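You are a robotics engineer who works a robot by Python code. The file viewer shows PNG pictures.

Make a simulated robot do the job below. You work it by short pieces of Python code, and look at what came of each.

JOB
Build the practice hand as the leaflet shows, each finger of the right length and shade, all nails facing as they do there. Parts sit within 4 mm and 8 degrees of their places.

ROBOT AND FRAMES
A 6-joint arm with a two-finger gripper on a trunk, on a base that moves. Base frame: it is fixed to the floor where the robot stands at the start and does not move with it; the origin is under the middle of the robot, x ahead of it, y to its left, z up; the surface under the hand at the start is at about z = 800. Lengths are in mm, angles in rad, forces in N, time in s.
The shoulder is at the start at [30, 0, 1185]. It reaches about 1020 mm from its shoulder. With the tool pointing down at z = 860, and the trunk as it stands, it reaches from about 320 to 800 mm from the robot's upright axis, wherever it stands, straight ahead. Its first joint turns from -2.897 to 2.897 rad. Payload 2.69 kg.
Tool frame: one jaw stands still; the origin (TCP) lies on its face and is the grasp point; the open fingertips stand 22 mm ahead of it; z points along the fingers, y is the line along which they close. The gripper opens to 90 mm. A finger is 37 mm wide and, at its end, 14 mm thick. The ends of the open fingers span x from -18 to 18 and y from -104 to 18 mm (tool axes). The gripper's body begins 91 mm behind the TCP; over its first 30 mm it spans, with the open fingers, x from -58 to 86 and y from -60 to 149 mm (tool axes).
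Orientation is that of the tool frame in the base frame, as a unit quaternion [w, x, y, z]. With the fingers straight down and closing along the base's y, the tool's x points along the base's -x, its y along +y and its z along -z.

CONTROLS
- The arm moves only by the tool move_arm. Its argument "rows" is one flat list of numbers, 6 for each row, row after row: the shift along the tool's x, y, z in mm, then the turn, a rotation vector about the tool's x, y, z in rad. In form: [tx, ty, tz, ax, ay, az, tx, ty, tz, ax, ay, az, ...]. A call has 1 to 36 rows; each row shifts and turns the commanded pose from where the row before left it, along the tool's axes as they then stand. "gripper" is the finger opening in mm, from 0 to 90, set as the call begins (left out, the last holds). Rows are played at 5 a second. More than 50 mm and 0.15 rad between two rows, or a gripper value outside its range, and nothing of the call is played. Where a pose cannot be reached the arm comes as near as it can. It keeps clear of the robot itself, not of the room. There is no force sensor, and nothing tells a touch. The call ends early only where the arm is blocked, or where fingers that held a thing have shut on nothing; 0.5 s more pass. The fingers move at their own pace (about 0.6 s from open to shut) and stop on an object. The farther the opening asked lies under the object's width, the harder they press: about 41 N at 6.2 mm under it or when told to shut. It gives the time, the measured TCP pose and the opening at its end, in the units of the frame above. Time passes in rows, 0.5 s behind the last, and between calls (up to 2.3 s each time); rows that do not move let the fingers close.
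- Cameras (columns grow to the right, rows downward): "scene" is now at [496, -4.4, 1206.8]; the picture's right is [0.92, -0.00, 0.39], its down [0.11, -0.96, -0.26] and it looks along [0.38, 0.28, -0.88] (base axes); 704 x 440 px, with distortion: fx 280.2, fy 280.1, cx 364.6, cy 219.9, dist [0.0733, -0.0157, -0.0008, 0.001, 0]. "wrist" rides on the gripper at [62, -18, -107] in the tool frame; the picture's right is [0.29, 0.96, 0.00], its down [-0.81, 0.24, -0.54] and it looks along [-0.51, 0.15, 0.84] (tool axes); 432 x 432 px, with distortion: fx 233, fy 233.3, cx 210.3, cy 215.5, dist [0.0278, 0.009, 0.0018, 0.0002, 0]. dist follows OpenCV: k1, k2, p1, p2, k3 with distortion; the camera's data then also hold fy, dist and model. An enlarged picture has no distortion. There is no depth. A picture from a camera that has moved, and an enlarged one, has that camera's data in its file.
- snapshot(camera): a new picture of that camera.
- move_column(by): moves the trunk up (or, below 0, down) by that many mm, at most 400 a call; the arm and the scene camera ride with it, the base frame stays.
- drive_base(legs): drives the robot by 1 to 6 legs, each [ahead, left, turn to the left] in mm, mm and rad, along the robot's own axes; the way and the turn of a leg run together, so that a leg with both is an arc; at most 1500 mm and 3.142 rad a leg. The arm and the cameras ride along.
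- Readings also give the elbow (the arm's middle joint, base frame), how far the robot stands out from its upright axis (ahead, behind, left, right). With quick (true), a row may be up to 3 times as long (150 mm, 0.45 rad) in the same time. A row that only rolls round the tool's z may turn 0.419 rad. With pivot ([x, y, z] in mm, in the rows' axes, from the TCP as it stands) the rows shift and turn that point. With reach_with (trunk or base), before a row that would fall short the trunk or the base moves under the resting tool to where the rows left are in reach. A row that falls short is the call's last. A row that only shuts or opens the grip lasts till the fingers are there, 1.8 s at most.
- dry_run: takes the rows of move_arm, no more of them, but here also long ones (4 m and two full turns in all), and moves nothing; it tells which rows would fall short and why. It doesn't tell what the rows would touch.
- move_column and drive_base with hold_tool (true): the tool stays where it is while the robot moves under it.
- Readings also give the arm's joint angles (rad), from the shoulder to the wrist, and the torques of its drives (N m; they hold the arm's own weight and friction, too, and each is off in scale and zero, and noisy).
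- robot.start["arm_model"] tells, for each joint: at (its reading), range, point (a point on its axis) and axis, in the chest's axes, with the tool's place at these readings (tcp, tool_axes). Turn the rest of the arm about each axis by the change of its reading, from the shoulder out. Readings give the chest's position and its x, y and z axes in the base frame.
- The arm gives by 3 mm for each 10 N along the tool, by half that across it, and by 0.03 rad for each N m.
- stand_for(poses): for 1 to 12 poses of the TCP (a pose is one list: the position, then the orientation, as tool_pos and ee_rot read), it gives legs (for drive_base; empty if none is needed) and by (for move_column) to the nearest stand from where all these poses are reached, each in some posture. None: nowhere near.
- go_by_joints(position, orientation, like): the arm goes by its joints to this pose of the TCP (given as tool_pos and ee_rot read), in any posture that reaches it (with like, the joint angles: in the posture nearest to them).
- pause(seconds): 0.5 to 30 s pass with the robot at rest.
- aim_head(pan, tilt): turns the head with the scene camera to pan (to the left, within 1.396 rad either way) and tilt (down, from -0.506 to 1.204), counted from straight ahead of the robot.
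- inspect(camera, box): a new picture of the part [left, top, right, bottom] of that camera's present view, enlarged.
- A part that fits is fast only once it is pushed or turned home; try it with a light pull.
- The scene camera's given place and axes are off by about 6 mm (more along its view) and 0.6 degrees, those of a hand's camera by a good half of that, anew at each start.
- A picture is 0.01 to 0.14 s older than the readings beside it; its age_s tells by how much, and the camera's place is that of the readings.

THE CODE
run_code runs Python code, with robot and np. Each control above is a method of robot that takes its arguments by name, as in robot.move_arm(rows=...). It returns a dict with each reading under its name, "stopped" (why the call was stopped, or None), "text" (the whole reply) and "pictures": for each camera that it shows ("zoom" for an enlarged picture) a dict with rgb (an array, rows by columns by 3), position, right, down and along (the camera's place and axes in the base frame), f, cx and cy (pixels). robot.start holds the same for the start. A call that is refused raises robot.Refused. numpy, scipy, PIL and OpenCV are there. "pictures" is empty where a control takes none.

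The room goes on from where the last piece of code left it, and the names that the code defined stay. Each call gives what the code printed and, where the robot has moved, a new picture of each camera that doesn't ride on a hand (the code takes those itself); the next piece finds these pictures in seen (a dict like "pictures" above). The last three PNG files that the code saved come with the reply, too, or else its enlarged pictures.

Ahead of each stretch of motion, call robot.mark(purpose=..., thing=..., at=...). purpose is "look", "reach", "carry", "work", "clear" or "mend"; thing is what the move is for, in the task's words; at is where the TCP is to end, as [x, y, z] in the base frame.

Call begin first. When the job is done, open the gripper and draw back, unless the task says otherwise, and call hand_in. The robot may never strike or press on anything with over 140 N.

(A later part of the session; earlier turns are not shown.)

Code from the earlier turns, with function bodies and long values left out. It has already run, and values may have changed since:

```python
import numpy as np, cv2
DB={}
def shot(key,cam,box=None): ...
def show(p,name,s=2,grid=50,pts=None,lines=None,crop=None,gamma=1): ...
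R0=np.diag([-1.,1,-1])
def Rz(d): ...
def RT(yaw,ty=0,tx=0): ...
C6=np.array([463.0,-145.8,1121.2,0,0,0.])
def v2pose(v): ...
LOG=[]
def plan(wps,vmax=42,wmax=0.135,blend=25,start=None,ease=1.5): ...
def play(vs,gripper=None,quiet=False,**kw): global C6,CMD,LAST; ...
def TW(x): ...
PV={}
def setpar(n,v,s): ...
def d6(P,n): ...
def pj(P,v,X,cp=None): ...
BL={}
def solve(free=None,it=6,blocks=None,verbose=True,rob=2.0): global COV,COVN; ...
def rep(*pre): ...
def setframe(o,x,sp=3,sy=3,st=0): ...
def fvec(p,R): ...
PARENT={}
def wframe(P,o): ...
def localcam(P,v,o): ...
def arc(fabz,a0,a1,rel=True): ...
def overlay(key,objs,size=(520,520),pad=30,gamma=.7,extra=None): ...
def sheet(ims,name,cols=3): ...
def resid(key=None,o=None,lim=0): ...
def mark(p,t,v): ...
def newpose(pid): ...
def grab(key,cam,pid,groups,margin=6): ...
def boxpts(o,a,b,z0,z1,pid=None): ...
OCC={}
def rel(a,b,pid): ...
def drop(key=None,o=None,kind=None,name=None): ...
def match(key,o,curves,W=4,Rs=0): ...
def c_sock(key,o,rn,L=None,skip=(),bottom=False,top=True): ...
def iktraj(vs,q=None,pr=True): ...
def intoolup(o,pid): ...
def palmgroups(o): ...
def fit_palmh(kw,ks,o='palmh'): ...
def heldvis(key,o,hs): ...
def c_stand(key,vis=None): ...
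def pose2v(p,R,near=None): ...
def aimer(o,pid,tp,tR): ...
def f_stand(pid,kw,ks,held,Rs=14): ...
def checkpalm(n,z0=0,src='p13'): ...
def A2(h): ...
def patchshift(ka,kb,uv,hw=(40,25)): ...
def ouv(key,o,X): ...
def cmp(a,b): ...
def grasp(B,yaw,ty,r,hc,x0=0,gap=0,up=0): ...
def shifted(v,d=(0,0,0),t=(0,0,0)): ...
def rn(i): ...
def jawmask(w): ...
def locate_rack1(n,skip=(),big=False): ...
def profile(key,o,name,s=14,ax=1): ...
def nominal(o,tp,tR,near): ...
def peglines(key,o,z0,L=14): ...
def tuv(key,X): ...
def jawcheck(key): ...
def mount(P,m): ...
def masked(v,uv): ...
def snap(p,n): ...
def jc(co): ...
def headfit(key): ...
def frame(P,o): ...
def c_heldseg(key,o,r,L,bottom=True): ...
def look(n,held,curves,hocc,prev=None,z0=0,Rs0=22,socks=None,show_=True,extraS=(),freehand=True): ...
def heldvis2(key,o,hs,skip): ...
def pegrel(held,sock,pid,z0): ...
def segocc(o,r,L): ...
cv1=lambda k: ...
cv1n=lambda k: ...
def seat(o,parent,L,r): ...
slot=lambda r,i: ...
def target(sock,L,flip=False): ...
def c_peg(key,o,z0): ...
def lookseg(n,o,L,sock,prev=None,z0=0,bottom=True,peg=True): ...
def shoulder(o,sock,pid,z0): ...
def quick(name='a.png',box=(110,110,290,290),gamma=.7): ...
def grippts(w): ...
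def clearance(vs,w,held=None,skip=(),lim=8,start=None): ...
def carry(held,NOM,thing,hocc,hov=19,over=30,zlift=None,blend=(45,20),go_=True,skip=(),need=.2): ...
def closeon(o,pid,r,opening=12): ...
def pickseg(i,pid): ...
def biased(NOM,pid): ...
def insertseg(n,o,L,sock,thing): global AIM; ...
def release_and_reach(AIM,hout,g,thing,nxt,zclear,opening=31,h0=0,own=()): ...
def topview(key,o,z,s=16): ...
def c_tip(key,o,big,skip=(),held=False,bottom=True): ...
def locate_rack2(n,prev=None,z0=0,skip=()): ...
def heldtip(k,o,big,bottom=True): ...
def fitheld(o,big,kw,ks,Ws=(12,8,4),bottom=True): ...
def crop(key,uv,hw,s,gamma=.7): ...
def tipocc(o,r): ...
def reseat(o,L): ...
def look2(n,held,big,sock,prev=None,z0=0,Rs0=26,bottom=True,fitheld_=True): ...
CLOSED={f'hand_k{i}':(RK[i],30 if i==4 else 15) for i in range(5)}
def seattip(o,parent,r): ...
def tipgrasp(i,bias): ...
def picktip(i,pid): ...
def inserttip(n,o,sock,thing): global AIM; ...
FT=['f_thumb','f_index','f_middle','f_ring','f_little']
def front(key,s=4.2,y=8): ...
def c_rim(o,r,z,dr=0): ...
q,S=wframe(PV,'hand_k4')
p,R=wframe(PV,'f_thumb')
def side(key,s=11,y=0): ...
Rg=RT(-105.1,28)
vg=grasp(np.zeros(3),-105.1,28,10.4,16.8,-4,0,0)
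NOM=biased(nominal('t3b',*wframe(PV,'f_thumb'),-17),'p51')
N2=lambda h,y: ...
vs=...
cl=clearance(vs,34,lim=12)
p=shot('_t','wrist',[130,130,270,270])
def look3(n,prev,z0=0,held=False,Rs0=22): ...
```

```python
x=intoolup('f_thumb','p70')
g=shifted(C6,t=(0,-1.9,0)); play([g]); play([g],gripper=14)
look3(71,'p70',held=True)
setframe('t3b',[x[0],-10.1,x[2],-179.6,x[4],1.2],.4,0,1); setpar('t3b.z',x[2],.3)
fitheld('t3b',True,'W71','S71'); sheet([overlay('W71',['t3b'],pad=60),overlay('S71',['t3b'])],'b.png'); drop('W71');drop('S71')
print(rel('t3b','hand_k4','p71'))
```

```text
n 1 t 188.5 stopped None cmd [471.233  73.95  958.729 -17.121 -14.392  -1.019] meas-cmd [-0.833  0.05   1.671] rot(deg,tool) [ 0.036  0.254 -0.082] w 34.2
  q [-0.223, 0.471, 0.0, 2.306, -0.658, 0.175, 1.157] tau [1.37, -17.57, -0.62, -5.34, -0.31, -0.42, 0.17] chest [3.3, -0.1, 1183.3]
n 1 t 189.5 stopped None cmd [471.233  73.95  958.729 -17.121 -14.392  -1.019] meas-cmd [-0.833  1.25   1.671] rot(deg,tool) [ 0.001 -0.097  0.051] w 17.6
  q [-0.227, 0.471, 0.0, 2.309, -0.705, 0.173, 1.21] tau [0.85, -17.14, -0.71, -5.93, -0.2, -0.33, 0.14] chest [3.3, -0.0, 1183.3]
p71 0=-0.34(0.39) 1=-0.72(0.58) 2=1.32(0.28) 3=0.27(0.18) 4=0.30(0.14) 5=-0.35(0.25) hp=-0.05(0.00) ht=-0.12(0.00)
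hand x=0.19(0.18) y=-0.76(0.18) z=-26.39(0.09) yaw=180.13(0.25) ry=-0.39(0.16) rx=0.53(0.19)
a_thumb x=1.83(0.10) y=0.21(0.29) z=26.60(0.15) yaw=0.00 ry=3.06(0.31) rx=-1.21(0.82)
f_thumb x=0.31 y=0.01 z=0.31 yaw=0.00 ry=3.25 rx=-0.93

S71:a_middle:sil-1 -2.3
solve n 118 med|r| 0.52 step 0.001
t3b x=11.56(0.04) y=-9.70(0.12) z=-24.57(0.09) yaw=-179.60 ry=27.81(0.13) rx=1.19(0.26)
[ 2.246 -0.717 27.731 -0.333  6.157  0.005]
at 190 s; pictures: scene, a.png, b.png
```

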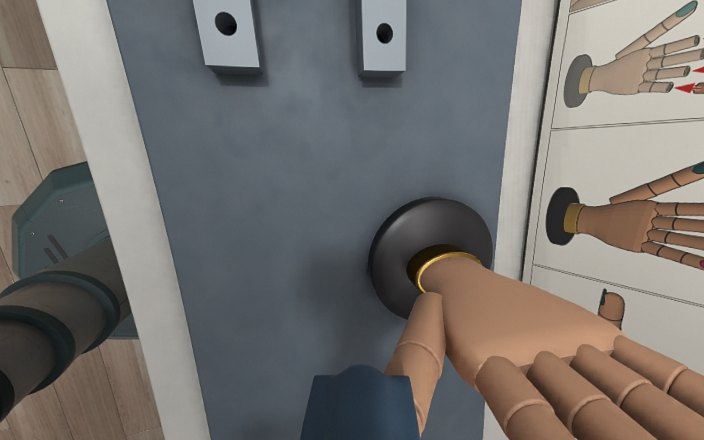

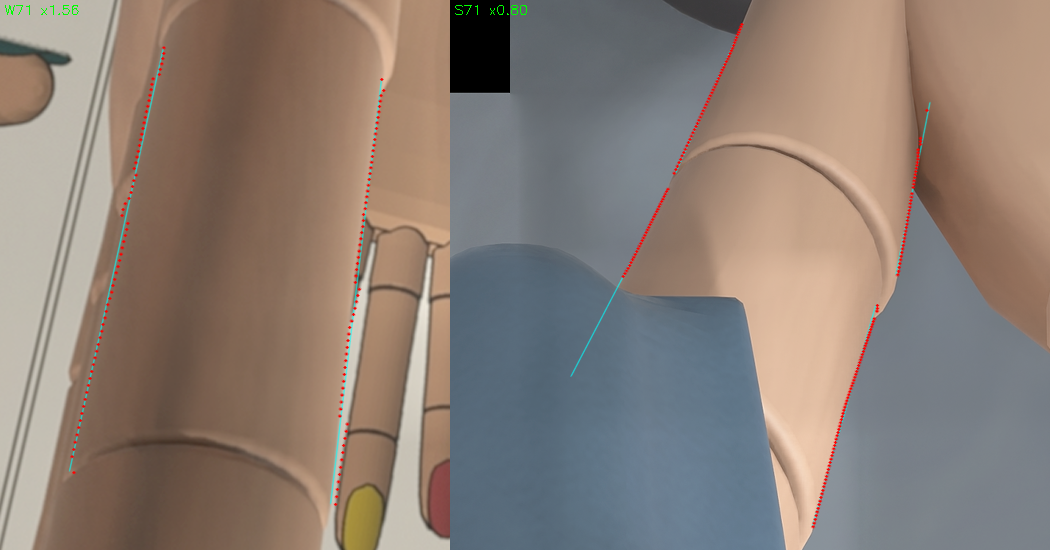

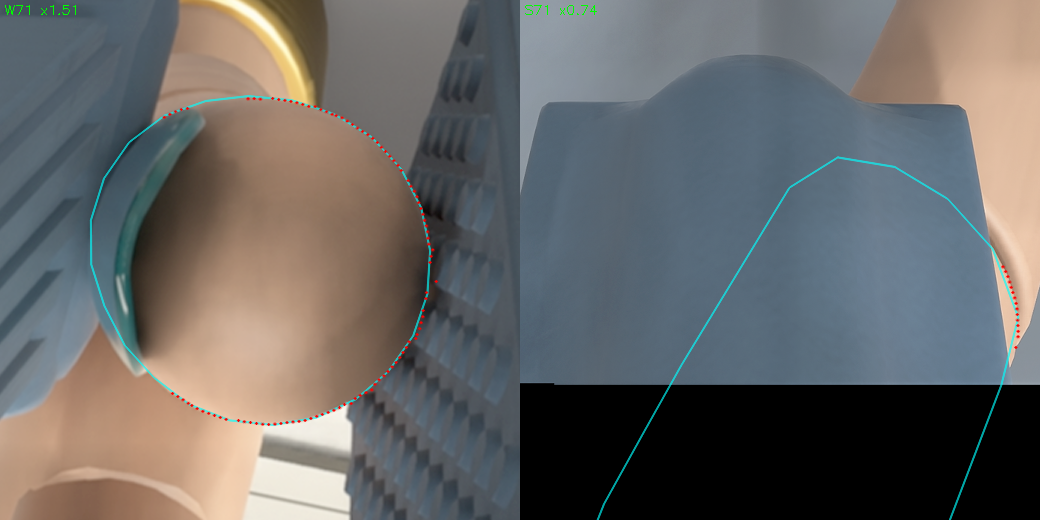

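```python
AIM=aimer('t3b','p71',*target('hand_k4',26.7))
e=AIM(.4,-.8,-.3); s=C6.copy(); vs=[s+(e-s)*t for t in(.15,.4,.65,.88,1,1)]; iktraj(vs); print(s,e)
mark('mend','teal thumb tip',e); play(vs)
setframe('a_thumb',[-.3,0,26.1,0,0,0],.6,0,1.5); setpar('a_thumb.z',26.1,.15)
look3(72,'p71',held=True); print(rel('t3b','hand_k4','p72'))
```

```text
6 end [-0.19  0.5   0.    2.22 -0.19  0.29  0.66] maxstep [0.01 0.02 0.   0.02 0.16 0.03 0.17] min|q6| 0.17 max|q5|,|q7| [0.7  1.21]
[471.233  73.95  958.729 -17.121 -14.392  -1.019] [475.925  72.117 961.692 -16.853  -8.233  -0.811]
n 6 t 190.8 stopped None cmd [475.925  72.117 961.692 -16.853  -8.233  -0.811] meas-cmd [-1.525 -0.217  1.408] rot(deg,tool) [ 0.065  0.225 -0.31 ] w 17.6
  q [-0.188, 0.489, 0.0, 2.227, -0.182, 0.298, 0.649] tau [1.44, -18.15, -0.69, -6.31, -0.2, -0.3, 0.16] chest [3.5, -0.1, 1183.3]
p72 0=-0.11(0.39) 1=-0.58(0.58) 2=0.81(0.28) 3=0.28(0.19) 4=0.47(0.14) 5=-0.41(0.26) hp=-0.04(0.00) ht=-0.11(0.00)
hand x=-0.21(0.19) y=-1.00(0.18) z=-26.41(0.09) yaw=179.96(0.26) ry=-0.53(0.17) rx=0.68(0.20)
a_thumb x=-0.24(0.12) y=0.26(0.35) z=26.10(0.15) yaw=0.00 ry=-0.21(0.38) rx=-0.98(1.09)
f_thumb x=0.31 y=0.01 z=0.31 yaw=0.00 ry=3.25 rx=-0.93

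S72:a_middle:sil-1 -2.3
[-0.472 -0.287 26.446  0.106 -0.028 -0.228]
at 191 s; pictures: scene, a.png
```

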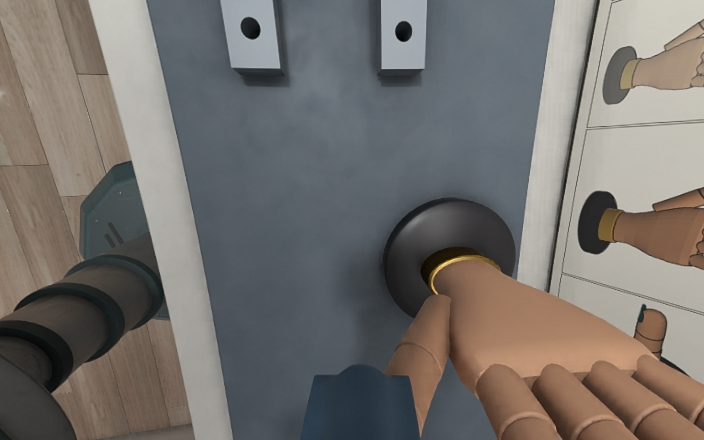

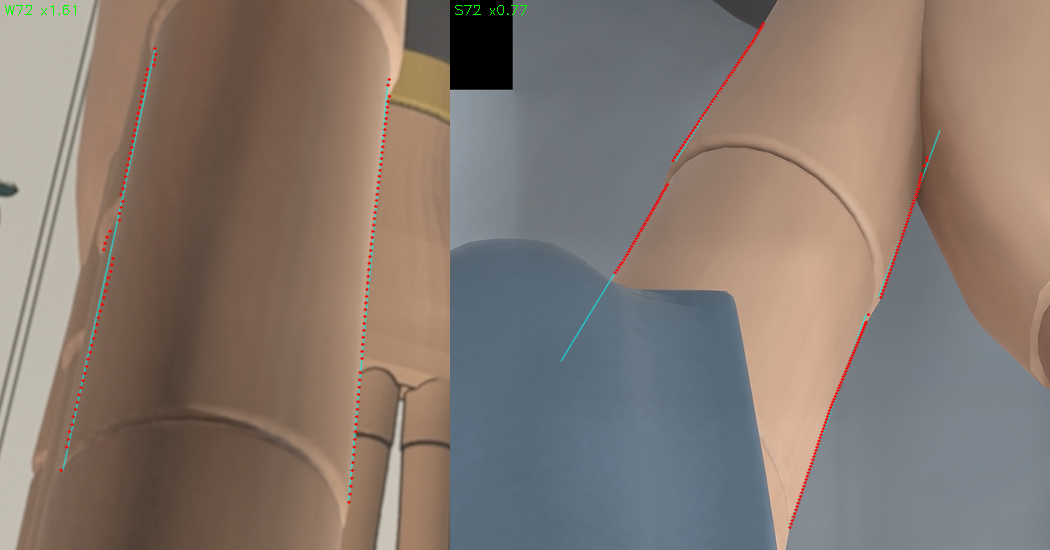

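```python
play([AIM(-1.5,-.75,-.3),AIM(-4,-.4,-.3),AIM(-6.2,0,-.3),AIM(-6.2,0,-.3),AIM(-3,-.55,-.3),AIM(0,-.9,-.3),AIM(0,-.9,-.3)])
look3(73,'p72',held=True); print(rel('t3b','hand_k4','p73'))
g=C6.copy(); g2=shifted(g,t=(0,1.8,0))
play([g,g,g2,g2,g2],gripper=34)
setframe('a_thumb',[.5,0,26.2,0,1,0],1.5,0,3); setpar('a_thumb.z',26.3,.25); setframe('f_thumb',[0,0,.2,0,1,0],.4,0,3)
look3(74,'p73')
```

```text
n 7 t 192.6 stopped None cmd [476.225  72.024 961.425 -16.853  -8.233  -0.811] meas-cmd [-1.425  1.076  1.475] rot(deg,tool) [ 0.073  0.225 -0.197] w 17.9
  q [-0.188, 0.487, 0.0, 2.227, -0.182, 0.3, 0.648] tau [1.24, -18.47, -0.58, -5.57, -0.22, -0.34, 0.2] chest [3.4, -0.1, 1183.2]
p73 0=-0.31(0.40) 1=-0.73(0.58) 2=2.00(0.28) 3=0.29(0.19) 4=0.47(0.14) 5=-0.41(0.26) hp=-0.04(0.00) ht=-0.12(0.00)
hand x=-0.21(0.19) y=-0.96(0.18) z=-26.41(0.09) yaw=179.99(0.26) ry=-0.57(0.17) rx=0.68(0.20)
a_thumb x=-1.24(0.12) y=0.49(0.35) z=26.10(0.15) yaw=0.00 ry=-1.92(0.37) rx=-1.66(1.10)
f_thumb x=0.31 y=0.01 z=0.31 yaw=0.00 ry=3.25 rx=-0.93


[-1.078 -0.067 27.088  0.091  0.006 -0.196]
n 5 t 194.3 stopped None cmd [476.744  73.748 961.451 -16.853  -8.233  -0.811] meas-cmd [-2.144  0.352  1.949] rot(deg,tool) [ 0.065  0.225 -0.31 ] w 34.1
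  q [-0.194, 0.489, 0.0, 2.225, -0.183, 0.302, 0.654] tau [1.48, -18.04, -0.59, -5.78, -0.15, -0.38, 0.16] chest [3.4, -0.1, 1183.3]
p74 0=-0.79(0.40) 1=-0.69(0.58) 2=1.67(0.28) 3=0.33(0.19) 4=0.54(0.14) 5=-0.42(0.26) hp=-0.04(0.00) ht=-0.11(0.00)
hand x=-0.19(0.19) y=-0.98(0.18) z=-26.41(0.09) yaw=179.98(0.26) ry=-0.56(0.17) rx=0.67(0.20)
a_thumb x=1.62(0.14) y=0.13(0.31) z=26.38(0.24) yaw=0.00 ry=2.34(0.47) rx=0.72(1.07)
f_thumb x=-1.18(0.14) y=0.10(0.32) z=0.40(0.35) yaw=0.00 ry=-2.27(0.50) rx=2.94(1.09)

S74:a_middle:sil-1 -2.3
tip off at 0/18/35 [array([0.457, 0.225, 0.731]), array([ 0.479, -0.926,  0.694]), array([ 0.501, -2.013,  0.66 ])] [-0.029  0.074  3.665]
at 194 s; pictures: scene, a.png
```

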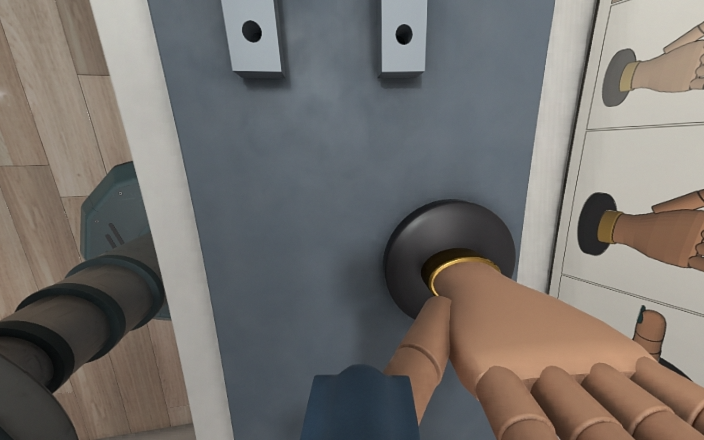

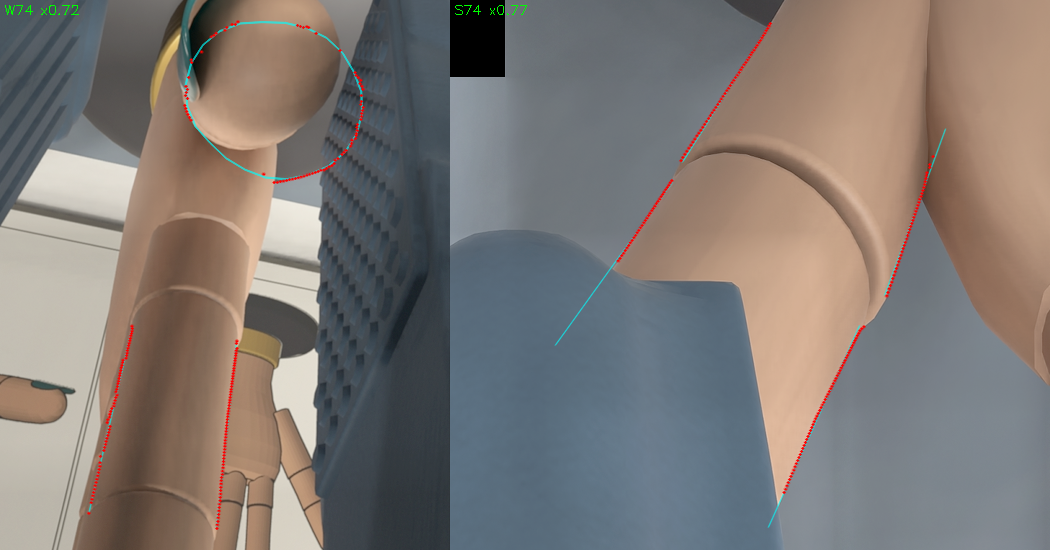

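```python
def droopinit(f=1):
    setframe('a_thumb',[1.8*f,0,26.1+.45*f,0,3.2*f,0],1,0,2); setpar('a_thumb.z',26.1+.45*f,.25); setpar('a_thumb.y',0,.3); setpar('a_thumb.rx',0,.7)
    setframe('f_thumb',[.3*f,0,.45*f,0,3.2*f,0],.3,0,2); setpar('f_thumb.rx',0,1)
droopinit(); look3(74,'p74')
```

```text
p74 0=-0.81(0.40) 1=-0.70(0.58) 2=1.67(0.28) 3=0.32(0.19) 4=0.53(0.14) 5=-0.43(0.26) hp=-0.04(0.00) ht=-0.11(0.00)
hand x=-0.18(0.19) y=-0.98(0.18) z=-26.40(0.09) yaw=180.00(0.26) ry=-0.54(0.17) rx=0.67(0.20)
a_thumb x=1.76(0.12) y=0.59(0.17) z=26.53(0.24) yaw=0.00 ry=2.72(0.34) rx=-0.44(0.49)
f_thumb x=-0.19(0.10) y=0.77(0.18) z=0.43(0.29) yaw=0.00 ry=3.56(0.37) rx=0.15(0.52)

S74:a_middle:sil-1 -2.4
tip off at 0/18/35 [array([1.587, 1.358, 0.86 ]), array([3.558, 1.449, 0.752]), array([5.419, 1.536, 0.649])] [-0.028  6.285 -0.294]
at 194 s; pictures: a.png
```

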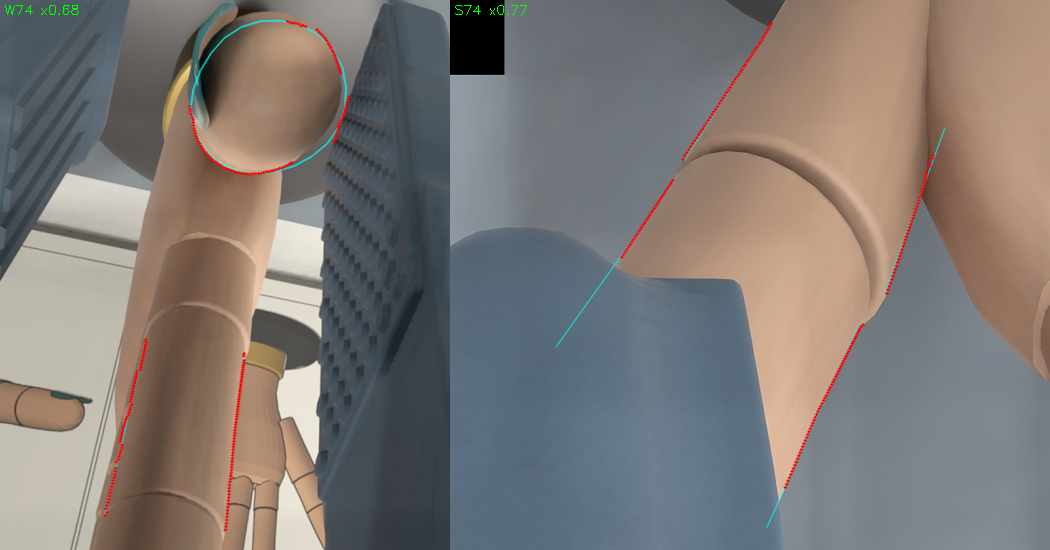

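```python
def c_seams(k):
    # near lower rim of the thumb segment, seen by the head camera
    return [('bot',arc(lambda P:(P['rr.t'],P['rr.t'],-26.1+.3),-65,65),dict(t0=0,t1=1,sig=1.2,thr=1.5,cap=8))]
def fitthumb(n,Ws=(24,14,8,4,4)):
    kw,ks=f'W{n}',f'S{n}'
    for W in Ws:
        DB[kw]['nomask']=True; match(kw,'f_thumb',c_tip(kw,'f_thumb',True,('f_thumb','a_thumb')),W,0); DB[kw]['nomask']=False
        match(ks,'a_thumb',c_sock(ks,'a_thumb','rr.t',26.1,skip=('a_thumb','handbody','hand_k4','f_thumb'),top=False)+c_seams(ks),min(W,8),0)
        solve(free=lambda x:x.split('.')[0] in('a_thumb','f_thumb'),blocks=[k for k in BL if k[1] in(kw,ks)],it=8,verbose=W==4,rob=W/2)
    rep('a_thumb','f_thumb'); q,S=wframe(PV,'hand_k4'); p,R=wframe(PV,'f_thumb'); print('tip off at 0/18/35',[S.T@(p+R@[0,0,z]-q)-[0,0,26.1+z] for z in(0,18,35)],rel('f_thumb','hand_k4',f'p{n}')[3:])
    ims=[overlay(kw,['f_thumb'],(520,520),pad=50),overlay(ks,['a_thumb'],(520,520),pad=50)]; drop(kw);drop(ks); return ims
droopinit(); setpar('a_thumb.z',26.6,1); i70=fitthumb(70,(8,4,4))
droopinit(1.15); setpar('a_thumb.z',27,1); setpar('f_thumb.z',.8,1); i74=fitthumb(74)
sheet(i70+i74,'a.png',2)
```

```text
solve n 259 med|r| 0.63 step 0.002
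solve n 256 med|r| 0.65 step 0.002
a_thumb x=2.15(0.06) y=0.18(0.17) z=26.66(0.21) yaw=0.00 ry=3.26(0.23) rx=-0.02(0.46)
f_thumb x=0.86(0.12) y=-0.10(0.22) z=0.43(0.27) yaw=0.00 ry=1.96(0.35) rx=0.15(0.58)
tip off at 0/18/35 [array([3.038, 0.074, 0.942]), array([4.676, 0.033, 0.867]), array([ 6.222, -0.006,  0.796])] [-0.001  5.219  0.131]
solve n 302 med|r| 0.44 step 0.002
solve n 301 med|r| 0.46 step 0.002
a_thumb x=1.82(0.08) y=0.67(0.17) z=26.76(0.20) yaw=0.00 ry=3.03(0.30) rx=-1.04(0.45)
f_thumb x=-0.26(0.10) y=0.78(0.18) z=0.35(0.65) yaw=0.00 ry=4.91(0.40) rx=-1.12(0.48)
tip off at 0/18/35 [array([1.579, 1.453, 1.014]), array([4.064, 2.13 , 0.829]), array([6.411, 2.769, 0.654])] [-0.09   7.938 -2.168]
at 194 s; pictures: a.png
```

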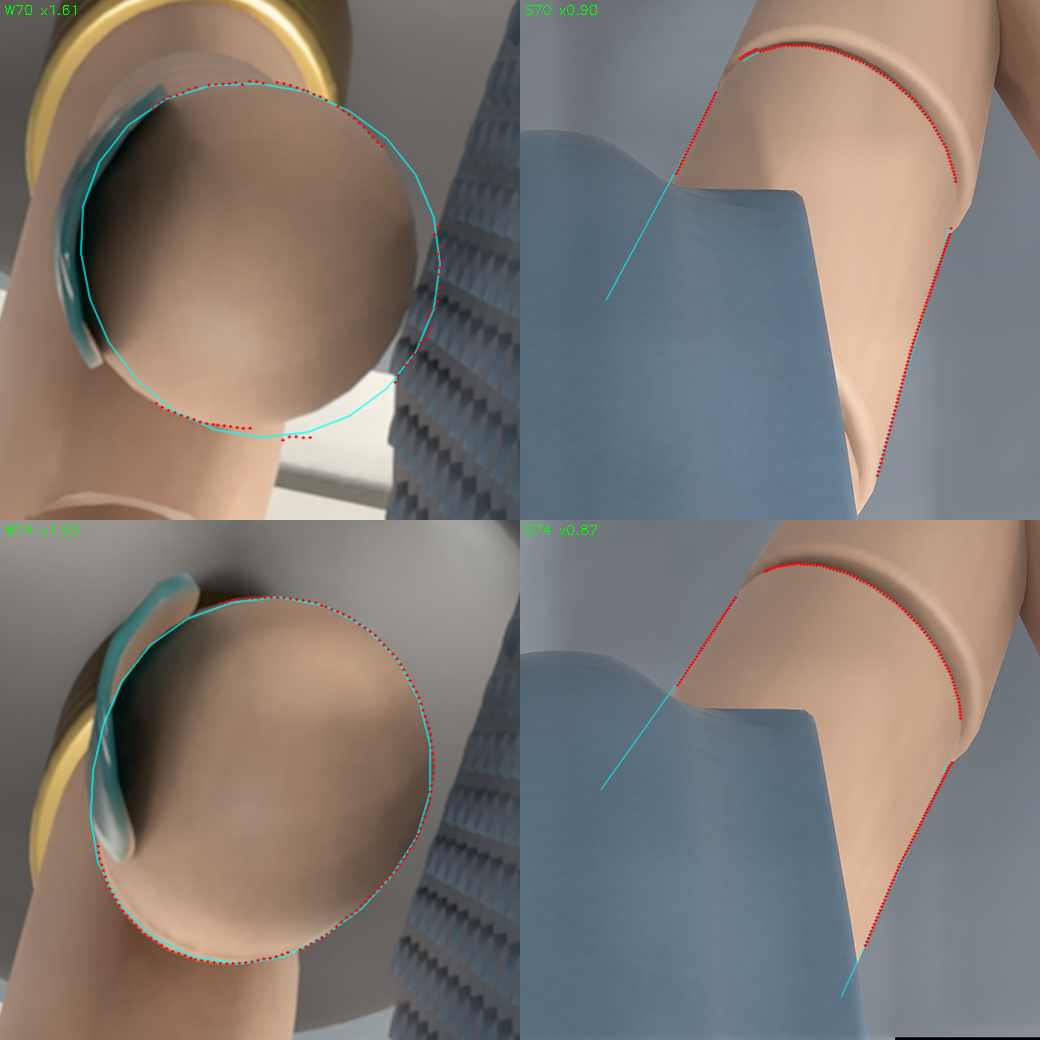

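```python
def handprior():
    for a,v,s in zip(['x','y','z','yaw','ry','rx'],[.2,-.1,-26.38,180,-.2,.1],[.2,.12,.1,.4,.2,.12]): setpar(f'hand.{a}',v,s)
handprior(); droopinit(1.04)
for a in 'xy': setpar('f_thumb.'+a,PV['f_thumb.'+a],.05)
PV['f_thumb.rx']=-1.5; PV['a_thumb.rx']=-1; PV['a_thumb.y']=.5
look3(74,'p74',Rs0=12); print(intoolup('f_thumb','p74'))
ims=[overlay('W74',['f_thumb'],(450,450),pad=50)]
setframe('t3b',[11.7,-10.5,-25.1,180,28,0],.5,0,1.2)
gR=biased(nominal('t3b',*wframe(PV,'f_thumb'),-17),'p71')(0); print(gR)
tp_,tR_=target('hand_k4',26.1)
seq=[biased(nominal('t3b',tp_,tR_@Rz(t),-17),'p72')(0) for t in(0,4,8,4,0,-4,-8)]
print(np.round(seq,1)); iktraj([gR]+seq); clearance([gR],34,lim=15,skip=('f_thumb',)); clearance(seq,19,lim=15,start=gR,skip=('f_thumb',))
sheet(ims,'a.png')
```

```text
p74 0=-0.97(0.35) 1=-0.78(0.45) 2=1.45(0.25) 3=0.27(0.11) 4=0.47(0.12) 5=-0.39(0.25) hp=-0.04(0.00) ht=-0.11(0.00)
hand x=-0.08(0.16) y=-0.31(0.11) z=-26.36(0.09) yaw=180.02(0.25) ry=-0.41(0.14) rx=0.23(0.11)
a_thumb x=1.51(0.10) y=1.27(0.10) z=26.61(0.24) yaw=0.00 ry=1.18(0.31) rx=-0.88(0.47)
f_thumb x=0.24(0.05) y=0.06(0.05) z=0.55(0.28) yaw=0.00 ry=6.43(0.40) rx=-1.21(0.50)
W74:f_thumb:o0 2.5
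S74:a_thumb:sil-1 2.4 | S74:a_ring:sil-1 -2.8 | S74:a_middle:sil-1 -3.6
tip off at 0/18/35 [array([1.76 , 1.335, 1.05 ]), array([4.143, 1.993, 0.879]), array([6.394, 2.614, 0.718])] [-0.1    7.61  -2.106]
[   9.541  -12.83   -25.499 -179.924   35.576   -1.227]
[470.307  72.35  958.843 -16.213 -15.642  -1.779]
[[475.8  73.  961.4 -17.2  -8.2  -0.1]
 [475.2  73.2 961.  -13.6  -8.1   2.2]
 [474.7  73.4 960.6 -10.1  -7.9   4.6]
 [475.2  73.2 961.  -13.6  -8.1   2.2]
 [475.8  73.  961.4 -17.2  -8.2  -0.1]
 [476.3  72.7 961.9 -20.8  -8.1  -2.5]
 [476.8  72.3 962.3 -24.4  -7.9  -4.8]]
8 end [-0.16  0.49  0.    2.24 -0.02  0.25  0.6 ] maxstep [0.02 0.02 0.   0.11 0.69 0.17 0.7 ] min|q6| 0.13 max|q5|,|q7| [0.88 1.35]
clearances {('fixed', 'a_thumb'): (1.2, 1), ('swing', 'a_thumb'): (10.9, 0)}
clearances {('fixed', 'a_thumb'): (1.1, 0), ('swing', 'a_thumb'): (2.5, 7)}
at 194 s; pictures: a.png
```

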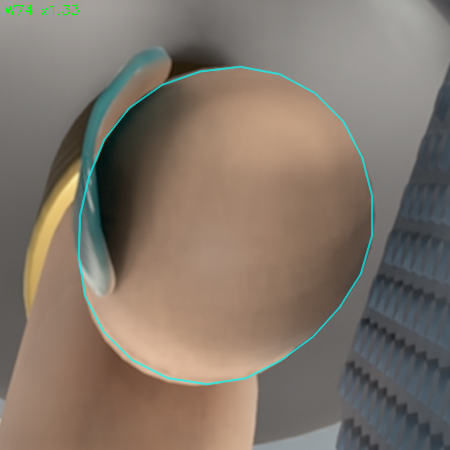

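```python
import inspect as _ins
from PIL import Image
a=robot.snapshot(camera='wrist'); b=robot.snapshot(camera='scene')
Image.fromarray(a['pictures']['wrist']['rgb']).resize((864,864),Image.LANCZOS).save('w.png')
Image.fromarray(b['pictures']['scene']['rgb']).resize((1408,880),Image.LANCZOS).save('s.png')
print(a['text'][:1200])
print([k for k in DB.keys()][-12:])
```

```text
taken
['W69', 'S69', 'W70', 'S70', 'W71', 'S71', 'W72', 'S72', 'W73', 'S73', 'W74', 'S74']
at 194 s; pictures: w.png, s.png
```

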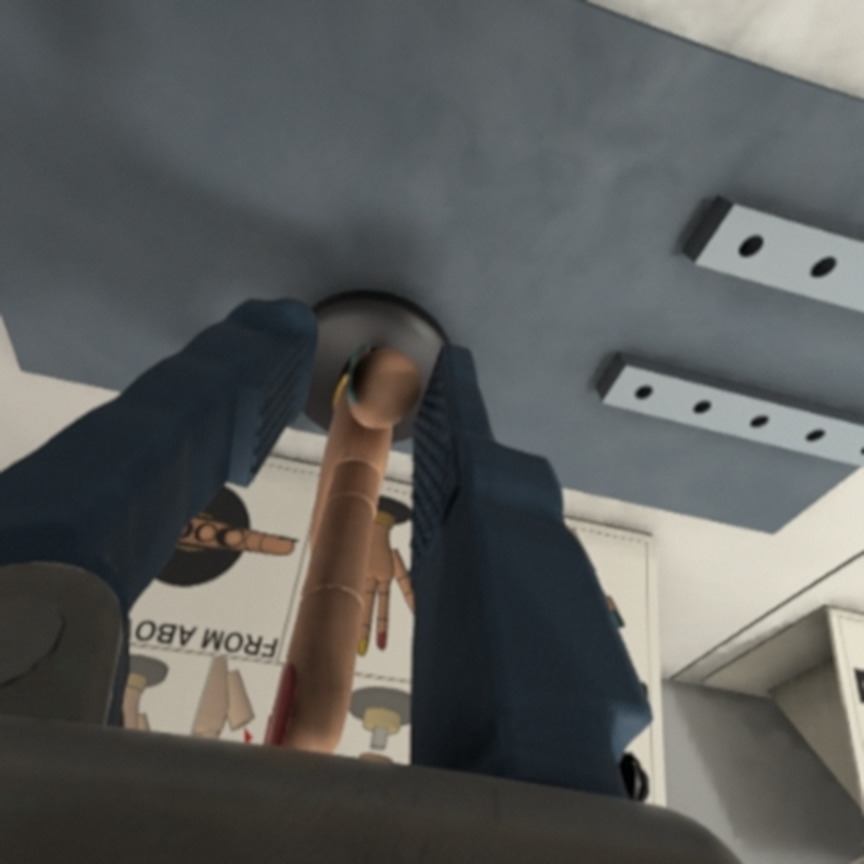

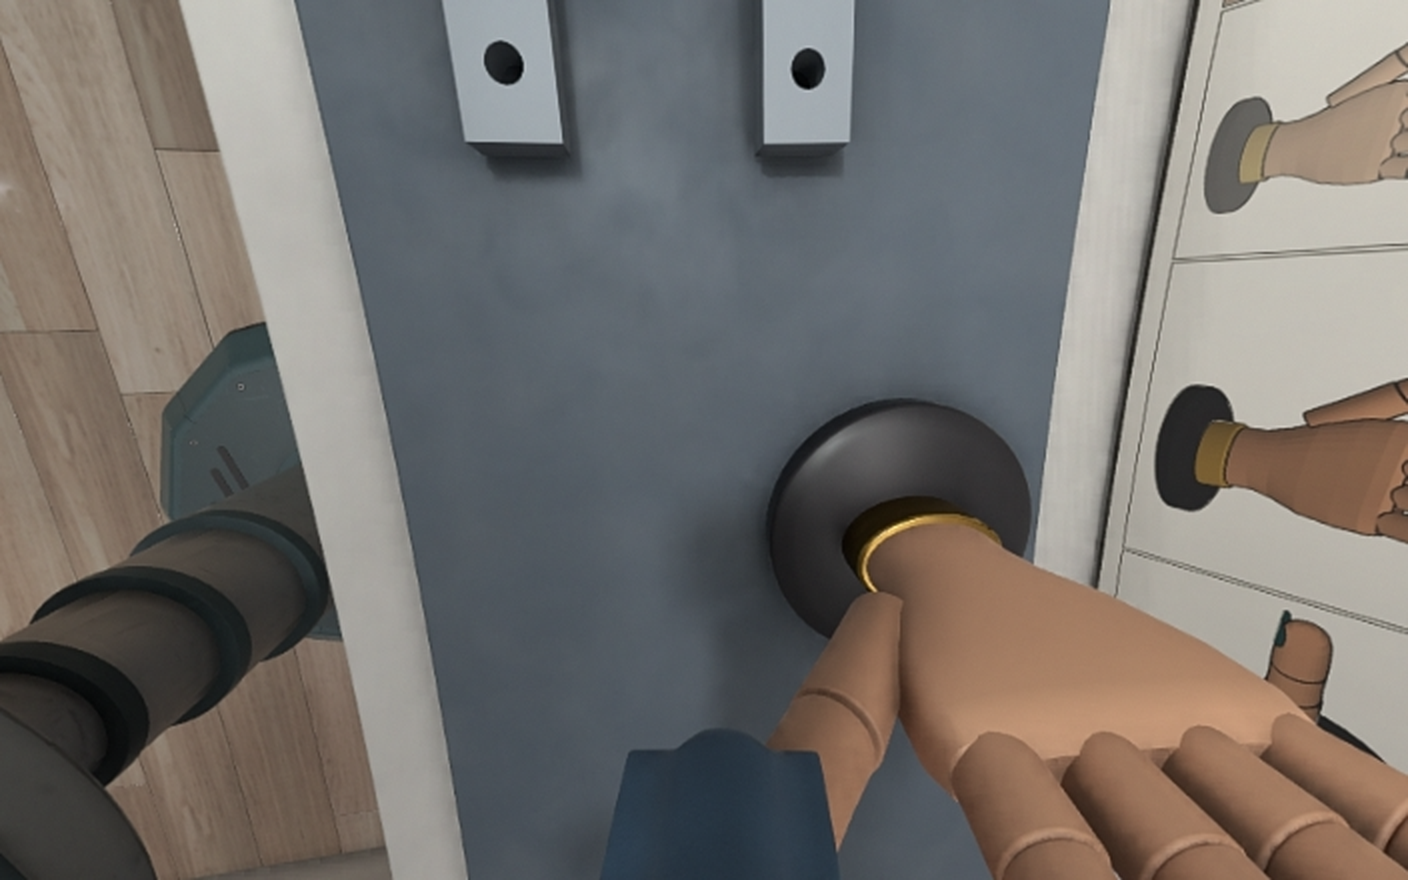

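```python
print(gR)
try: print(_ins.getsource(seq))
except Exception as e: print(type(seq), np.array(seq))
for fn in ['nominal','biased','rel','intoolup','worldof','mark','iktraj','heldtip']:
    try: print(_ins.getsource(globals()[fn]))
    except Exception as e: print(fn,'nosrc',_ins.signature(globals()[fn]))
rep('a_thumb','f_thumb','t3b','hand','hand_k4','p74','p71')
print(OCC)
```

```text
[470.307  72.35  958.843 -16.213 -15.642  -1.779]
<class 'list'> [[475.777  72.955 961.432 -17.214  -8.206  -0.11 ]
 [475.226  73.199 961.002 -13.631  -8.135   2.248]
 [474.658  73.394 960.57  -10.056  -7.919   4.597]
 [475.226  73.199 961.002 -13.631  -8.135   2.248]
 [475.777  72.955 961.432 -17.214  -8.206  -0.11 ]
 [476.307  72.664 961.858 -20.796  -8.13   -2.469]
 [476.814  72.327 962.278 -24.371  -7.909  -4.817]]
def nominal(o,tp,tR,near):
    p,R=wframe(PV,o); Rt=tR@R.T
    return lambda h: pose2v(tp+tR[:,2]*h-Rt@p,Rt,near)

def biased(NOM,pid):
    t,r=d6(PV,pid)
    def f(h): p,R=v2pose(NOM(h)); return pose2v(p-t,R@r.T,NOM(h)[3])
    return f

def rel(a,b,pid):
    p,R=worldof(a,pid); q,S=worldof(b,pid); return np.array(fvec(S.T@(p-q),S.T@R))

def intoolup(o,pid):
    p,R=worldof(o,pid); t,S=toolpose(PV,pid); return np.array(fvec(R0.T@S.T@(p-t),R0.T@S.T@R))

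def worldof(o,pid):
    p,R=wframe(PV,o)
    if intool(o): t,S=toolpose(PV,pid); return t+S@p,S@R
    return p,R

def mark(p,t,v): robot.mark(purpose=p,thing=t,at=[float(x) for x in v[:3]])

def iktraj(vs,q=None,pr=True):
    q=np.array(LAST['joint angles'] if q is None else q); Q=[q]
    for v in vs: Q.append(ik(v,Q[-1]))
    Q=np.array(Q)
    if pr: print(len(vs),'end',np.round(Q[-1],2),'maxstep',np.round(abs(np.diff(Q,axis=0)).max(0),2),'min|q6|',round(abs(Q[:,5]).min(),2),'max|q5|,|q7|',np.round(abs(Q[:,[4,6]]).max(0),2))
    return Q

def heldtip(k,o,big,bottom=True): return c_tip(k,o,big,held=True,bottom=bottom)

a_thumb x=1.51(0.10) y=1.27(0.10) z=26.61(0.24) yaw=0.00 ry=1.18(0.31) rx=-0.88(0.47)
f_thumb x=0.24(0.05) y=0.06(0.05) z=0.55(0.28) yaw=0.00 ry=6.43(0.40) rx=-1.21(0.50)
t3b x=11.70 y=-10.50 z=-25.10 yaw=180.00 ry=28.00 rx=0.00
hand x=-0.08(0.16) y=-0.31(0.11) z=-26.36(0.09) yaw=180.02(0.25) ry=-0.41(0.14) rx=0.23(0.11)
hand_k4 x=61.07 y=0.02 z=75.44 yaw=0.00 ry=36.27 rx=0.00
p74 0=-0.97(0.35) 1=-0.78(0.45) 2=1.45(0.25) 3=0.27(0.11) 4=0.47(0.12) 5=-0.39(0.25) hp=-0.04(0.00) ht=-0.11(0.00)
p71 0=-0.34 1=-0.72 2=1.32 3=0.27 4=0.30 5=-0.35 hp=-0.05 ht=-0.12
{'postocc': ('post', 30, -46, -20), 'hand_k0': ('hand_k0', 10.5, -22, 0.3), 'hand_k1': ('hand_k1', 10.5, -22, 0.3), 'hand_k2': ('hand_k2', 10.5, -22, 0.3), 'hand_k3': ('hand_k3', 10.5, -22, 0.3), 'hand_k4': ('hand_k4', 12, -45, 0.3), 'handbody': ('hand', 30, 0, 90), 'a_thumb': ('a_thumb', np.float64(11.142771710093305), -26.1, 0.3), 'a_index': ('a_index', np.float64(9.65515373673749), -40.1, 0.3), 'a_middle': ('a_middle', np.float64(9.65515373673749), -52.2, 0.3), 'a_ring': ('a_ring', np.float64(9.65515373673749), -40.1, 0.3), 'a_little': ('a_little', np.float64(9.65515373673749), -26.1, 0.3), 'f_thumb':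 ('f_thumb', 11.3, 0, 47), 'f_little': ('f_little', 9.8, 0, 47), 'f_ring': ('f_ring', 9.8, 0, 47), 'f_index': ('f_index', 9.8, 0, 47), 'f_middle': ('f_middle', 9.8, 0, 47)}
at 194 s; pictures: none, as the robot has not moved
```

```python
print({k:round(float(v),2) for k,v in PV.items() if k.split('.')[0] in('sk','sd','tq','tp','rd')})
for k in ['S25','W25','S27','S41','S42','W42']:
    print(k,DB[k]['rgb'].shape)
im=Image.fromarray(DB['S42']['rgb'].astype(np.uint8)); print(im.size)
a=np.array(im).sum(2)>0; ys,xs=np.where(a); print(xs.min(),xs.max(),ys.min(),ys.max())
im.crop((xs.min(),ys.min(),xs.max(),ys.max())).resize((1200,int(1200*(ys.max()-ys.min())/(xs.max()-xs.min())))).save('a.png')
```

```text
{'rd.a': 100.18, 'rd.b': 14.02, 'sk.a1': 4.26, 'sk.b1': 3.25, 'sk.a2': 5.29, 'sk.b2': 4.29, 'sk.h': 0.98, 'sk.e': 0.28, 'sd.R1': 54.75, 'sd.z1': -50.93, 'sd.R2': 54.62, 'sd.z2': -62.66, 'tp.r0': 8.95, 'tp.z0': 0.3, 'tp.r1': 8.79, 'tp.z1': 18.69, 'tp.r2': 8.4, 'tp.z2': 27.89, 'tp.r3': 7.22, 'tp.z3': 35.11, 'tp.r4': 4.45, 'tp.z4': 39.73, 'tp.r5': 1.21, 'tp.z5': 41.28, 'tp.s': 1.18, 'tq.r0': 10.45, 'tq.z0': 0.3, 'tq.r1': 10.26, 'tq.z1': 18.69, 'tq.r2': 9.8, 'tq.z2': 27.89, 'tq.r3': 8.43, 'tq.z3': 35.11, 'tq.r4': 5.19, 'tq.z4': 39.73, 'tq.r5': 1.42, 'tq.z5': 41.28}
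S25 (1509, 2283, 3)
W25 (1336, 1641, 3)
S27 (1486, 2448, 3)
S41 (1509, 2106, 3)
S42 (2053, 3652, 3)
W42 (837, 1041, 3)
(3652, 2053)
1 3650 1 2051
at 194 s; pictures: a.png
```

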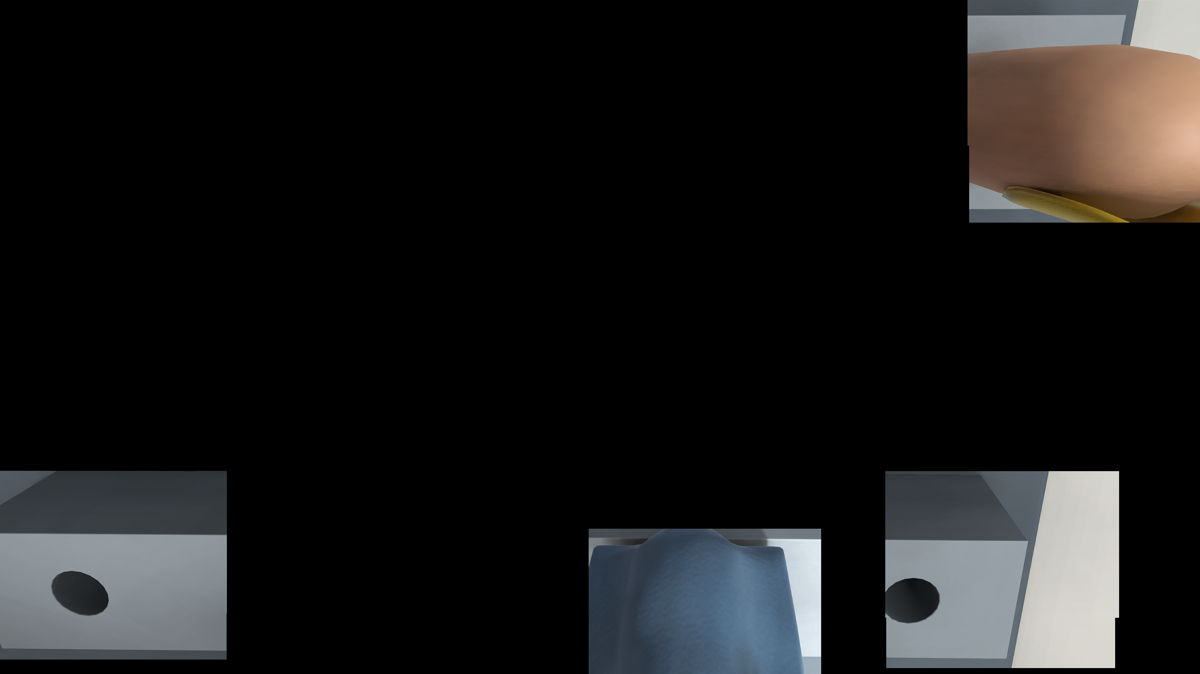

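```python
g_prev=np.array([471.233,73.95,958.729,-17.121,-14.392,-1.019])
def tipintool(v,pid='p74'):
    t,r=d6(PV,pid); P,R=v2pose(v); P=P+t; R=R@r
    p,S=wframe(PV,'f_thumb')
    return np.array([R.T@(p+S@[0,0,z]-P) for z in (0,10,18,28,35)])
for nm,v in [('now',C6),('gR',gR),('prev',g_prev),('mid',.5*(gR+g_prev))]:
    print(nm); print(tipintool(v))
p,S=wframe(PV,'t3b'); print('t3b',np.array([p+S@[0,0,z] for z in (0,10,18,28,35)]))
p,S=wframe(PV,'t3'); print('t3',np.array([p+S@[0,0,z] for z in (0,10,18,28,35)])); rep('t3')
print({k:round(float(v),2) for k,v in PV.items() if k.split('.')[0] in('pad','jaw')})
for l in LOG[-14:]: print(l[0], l[1]['width'], l[1]['time'])
```

```text
now
[[ -9.541 -12.83   25.499]
 [ -3.724 -13.052  17.368]
 [  0.928 -13.229  10.862]
 [  6.745 -13.451   2.731]
 [ 10.816 -13.606  -2.961]]
gR
[[-12.308 -10.286  25.349]
 [ -7.587 -10.283  16.533]
 [ -3.81  -10.28    9.481]
 [  0.911 -10.277   0.666]
 [  4.216 -10.275  -5.505]]
prev
[[-12.627 -11.448  25.012]
 [ -7.718 -11.671  16.302]
 [ -3.791 -11.85    9.335]
 [  1.118 -12.073   0.626]
 [  4.554 -12.229  -5.471]]
mid
[[-12.463 -10.864  25.175]
 [ -7.648 -10.975  16.411]
 [ -3.795 -11.063   9.4  ]
 [  1.02  -11.173   0.637]
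 [  4.391 -11.25   -5.498]]
t3b [[-11.7   -10.5    25.1  ]
 [ -7.005 -10.5    16.271]
 [ -3.25  -10.5     9.207]
 [  1.445 -10.5     0.377]
 [  4.732 -10.5    -5.803]]
t3 [[-10.25  -10.134  25.106]
 [ -6.52   -9.84   15.832]
 [ -3.536  -9.605   8.413]
 [  0.194  -9.311  -0.86 ]
 [  2.806  -9.105  -7.352]]
t3 x=10.25 y=-10.13 z=-25.11 yaw=-179.83 ry=21.91 rx=1.75
{'jaw.x': 16.0, 'jaw.y': 9.28, 'jaw.z': 21.93, 'pad.x': 15.1, 'pad.y': 0.62, 'pad.z1': 21.4, 'pad.z2': -44.23}
[ 522.755   55.753 1015.596  -16.73    -6.832   -2.285] 31.0 168.1
[505.659 384.63  849.1    74.9     0.      0.   ] 31.0 172.3
[506.941 384.284 849.1    74.9     0.      0.   ] 15.3 173.1
[ 548.73    47.974 1050.547  -17.208   -2.155   -1.351] 14.7 178.0
[ 548.86    48.776 1041.726  -16.876   -2.119   -1.114] 14.7 179.3
[ 549.067   48.507 1027.449  -16.876   -2.119   -1.114] 15.2 180.5
[ 548.935   48.573 1032.247  -16.876   -2.119   -1.114] 49.7 181.3
[ 505. -140. 1120.  -17.    0.  -22.] 49.7 184.3
[471.784  75.768 958.762 -17.121 -14.392  -1.019] 34.2 187.9
[471.233  73.95  958.729 -17.121 -14.392  -1.019] 34.2 188.5
[471.233  73.95  958.729 -17.121 -14.392  -1.019] 17.6 189.5
[475.925  72.117 961.692 -16.853  -8.233  -0.811] 17.6 190.8
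[476.225  72.024 961.425 -16.853  -8.233  -0.811] 17.9 192.6
[476.744  73.748 961.451 -16.853  -8.233  -0.811] 34.1 194.3
at 194 s; pictures: none, as the robot has not moved
```

```python
g2=.6*gR+.4*g_prev
vs=np.array([C6+(g2-C6)*f for f in(.25,.65,1.)])
iktraj(vs); clearance(vs,34,lim=6)
mark('mend','thumb tip',g2)
play(vs)
play([g2,g2],gripper=14)
look3(75,'p74',held=True,Rs0=12)
setframe('t3b',[11.9,-10.1,-25.1,180,28,1.2],.4,0,1)
fitheld('t3b',True,'W75','S75')
sheet([overlay('W75',['t3b'],(520,520),pad=50),overlay('S75',['a_thumb','hand_k4','t3b'],(620,520),pad=50)],'a.png'); drop('W75'); drop('S75')
print(rel('t3b','hand_k4','p75'))
```

```text
3 end [-0.22  0.48  0.    2.31 -0.8   0.15  1.28] maxstep [0.01 0.01 0.   0.04 0.32 0.06 0.33] min|q6| 0.15 max|q5|,|q7| [0.8  1.28]
clearances {('fixed', 'a_thumb'): (1.3, 3), ('fixed', 'f_thumb'): (0.5, 3)}
n 3 t 195.3 stopped None cmd [470.678  72.99  958.797 -16.576 -15.142  -1.475] meas-cmd [-0.578  0.91   2.103] rot(deg,tool) [0.005 0.03  0.321] w 34.1
  q [-0.222, 0.466, 0.0, 2.32, -0.768, 0.15, 1.262] tau [1.2, -17.61, -0.51, -4.82, -0.26, -0.25, 0.15] chest [3.1, -0.0, 1183.3]
n 2 t 196.3 stopped None cmd [470.678  72.99  958.797 -16.576 -15.142  -1.475] meas-cmd [-0.678  0.41   2.203] rot(deg,tool) [0.022 0.254 0.208] w 17.8
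  q [-0.222, 0.466, 0.0, 2.32, -0.75, 0.154, 1.243] tau [1.61, -17.59, -0.75, -5.71, -0.17, -0.31, 0.13] chest [3.3, -0.0, 1183.3]
p75 0=-0.60(0.34) 1=-0.66(0.47) 2=1.89(0.25) 3=0.18(0.12) 4=0.43(0.12) 5=-0.24(0.25) hp=-0.05(0.00) ht=-0.13(0.00)
hand x=-0.01(0.15) y=-0.30(0.10) z=-26.38(0.09) yaw=180.20(0.25) ry=-0.38(0.14) rx=0.23(0.11)
a_thumb x=1.75(0.09) y=0.38(0.22) z=26.57(0.25) yaw=0.00 ry=2.84(0.27) rx=0.21(0.59)
f_thumb x=0.24 y=0.06 z=0.55 yaw=0.00 ry=6.43 rx=-1.21

S75:a_middle:sil-1 -2.9
solve n 115 med|r| 0.98 step 0.002
t3b x=11.34(0.04) y=-9.75(0.13) z=-25.02(0.11) yaw=180.00 ry=27.46(0.18) rx=1.07(0.28)
[ 2.163 -0.106 27.975 -0.477  6.398 -0.47 ]
at 196 s; pictures: scene, a.png
```

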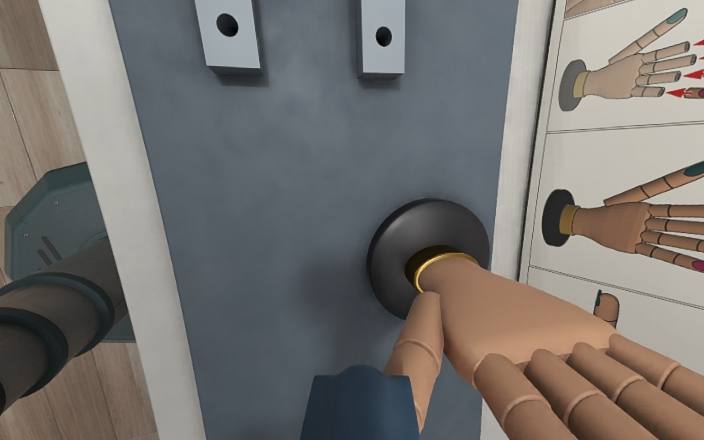

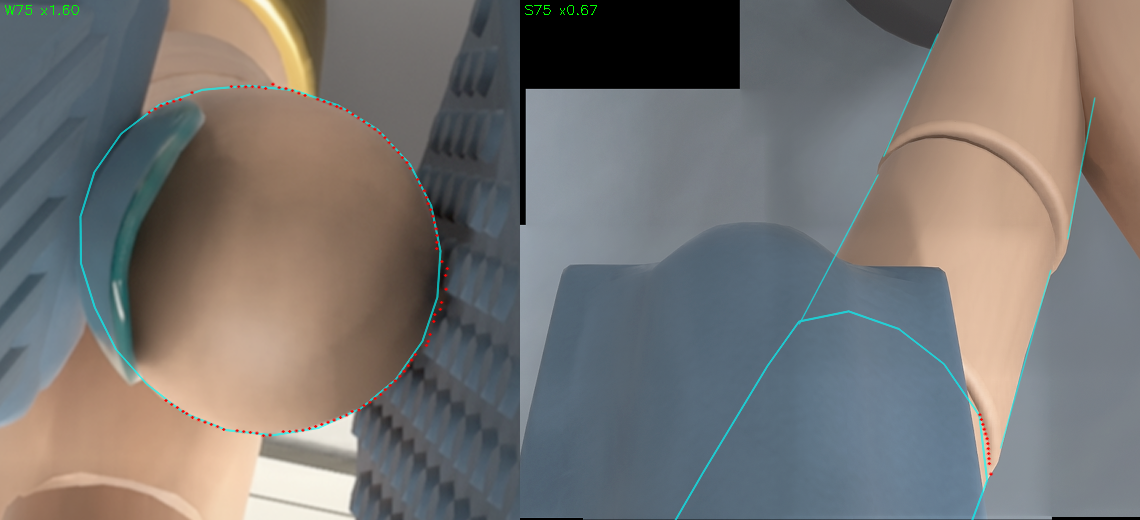

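```python
tp_,tR_=target('hand_k4',26.8)
def TWP(a,h,dx=-.4,dy=0,pid='p75'): return aimer('t3b',pid,tp_+tR_@[dx,dy,0],tR_@Rz(a))(h)
for sgn in(1,-1):
    s0=TWP(0,.5)
    vs=np.array([C6+(s0-C6)*f for f in(.25,.62)]+[TWP(sgn*a,.5) for a in(1,4,6.5,8)])
    print(sgn); print(vs); Q=iktraj(vs); print(np.round(Q[:,4:],2)); clearance(vs,18,skip=('f_thumb','a_thumb'),lim=14)
```

```text
1
[[471.822  72.673 959.453 -16.524 -13.541  -1.321]
 [473.515  72.205 960.422 -16.447 -11.172  -1.093]
 [475.12   71.77  961.316 -15.467  -8.729  -0.268]
 [474.712  71.893 961.009 -12.765  -8.641   1.504]
 [474.366  71.976 960.753 -10.517  -8.505   2.975]
 [474.156  72.017 960.6    -9.171  -8.396   3.855]]
6 end [-0.22  0.51  0.    2.21 -0.37  0.33  0.73] maxstep [0.01 0.02 0.   0.04 0.22 0.06 0.23] min|q6| 0.15 max|q5|,|q7| [0.75 1.24]
[[-0.75  0.15  1.24]
 [-0.56  0.17  1.04]
 [-0.34  0.22  0.81]
 [-0.23  0.28  0.68]
 [-0.29  0.3   0.7 ]
 [-0.34  0.32  0.72]
 [-0.37  0.33  0.73]]
clearances {}
-1
[[471.822  72.673 959.453 -16.524 -13.541  -1.321]
 [473.515  72.205 960.422 -16.447 -11.172  -1.093]
 [475.387  71.673 961.521 -17.269  -8.741  -1.451]
 [475.781  71.507 961.827 -19.972  -8.691  -3.224]
 [476.1    71.348 962.08  -22.222  -8.586  -4.698]
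 [476.289  71.245 962.232 -23.57   -8.495  -5.58 ]]
6 end [-0.15  0.49  0.    2.25  0.01  0.23  0.55] maxstep [0.02 0.02 0.   0.03 0.22 0.05 0.23] min|q6| 0.15 max|q5|,|q7| [0.75 1.24]
[[-0.75  0.15  1.24]
 [-0.56  0.17  1.04]
 [-0.34  0.22  0.81]
 [-0.18  0.27  0.65]
 [-0.11  0.25  0.61]
 [-0.03  0.24  0.57]
 [ 0.01  0.23  0.55]]
clearances {}
at 196 s; pictures: none, as the robot has not moved
```

```python
s0=TWP(0,.4)
vs=np.array([C6+(s0-C6)*f for f in(.25,.62)]+[TWP(a,.4) for a in(1,4,6.5,8)])
mark('mend','thumb tip',vs[-1])
play(vs)
droopinit(0.05)
look3(76,'p75',held=True,Rs0=12)
fitheld('t3b',True,'W76','S76')
sheet([overlay('W76',['t3b'],(520,520),pad=50),overlay('S76',['a_thumb','hand_k4','t3b'],(620,520),pad=50)],'a.png'); drop('W76'); drop('S76')
print(rel('t3b','hand_k4','p76')); rep('stand')
```

```text
n 6 t 197.8 stopped None cmd [474.212  71.999 960.519  -9.171  -8.396   3.855] meas-cmd [-2.212  0.401  1.881] rot(deg,tool) [-0.26  -0.172  0.242] w 17.8
  q [-0.222, 0.494, 0.0, 2.224, -0.363, 0.326, 0.73] tau [1.91, -17.75, -0.81, -5.52, -0.22, -0.48, 0.16] chest [3.0, 0.2, 1183.3]
p76 0=-0.47(0.34) 1=-0.26(0.45) 2=1.49(0.25) 3=-0.16(0.11) 4=0.21(0.12) 5=0.34(0.25) hp=-0.05(0.00) ht=-0.10(0.00)
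hand x=0.09(0.16) y=-0.20(0.11) z=-26.34(0.09) yaw=180.71(0.25) ry=-0.22(0.14) rx=0.21(0.11)
a_thumb x=0.09(0.08) y=0.14(0.22) z=26.12(0.25) yaw=0.00 ry=-0.17(0.25) rx=-0.08(0.60)
f_thumb x=0.01 y=0.00 z=0.02 yaw=0.00 ry=0.16 rx=0.00

S76:a_ring:sil-1 -4.3
solve n 118 med|r| 0.69 step 0.013
t3b x=11.40(0.04) y=-9.86(0.14) z=-25.31(0.10) yaw=180.00 ry=27.25(0.15) rx=1.24(0.31)
[-0.026 -0.791 26.686  6.931 -0.197  0.417]
stand x=0.00 y=0.00 z=0.00 yaw=0.00 ry=0.00 rx=0.00
at 198 s; pictures: scene, a.png
```

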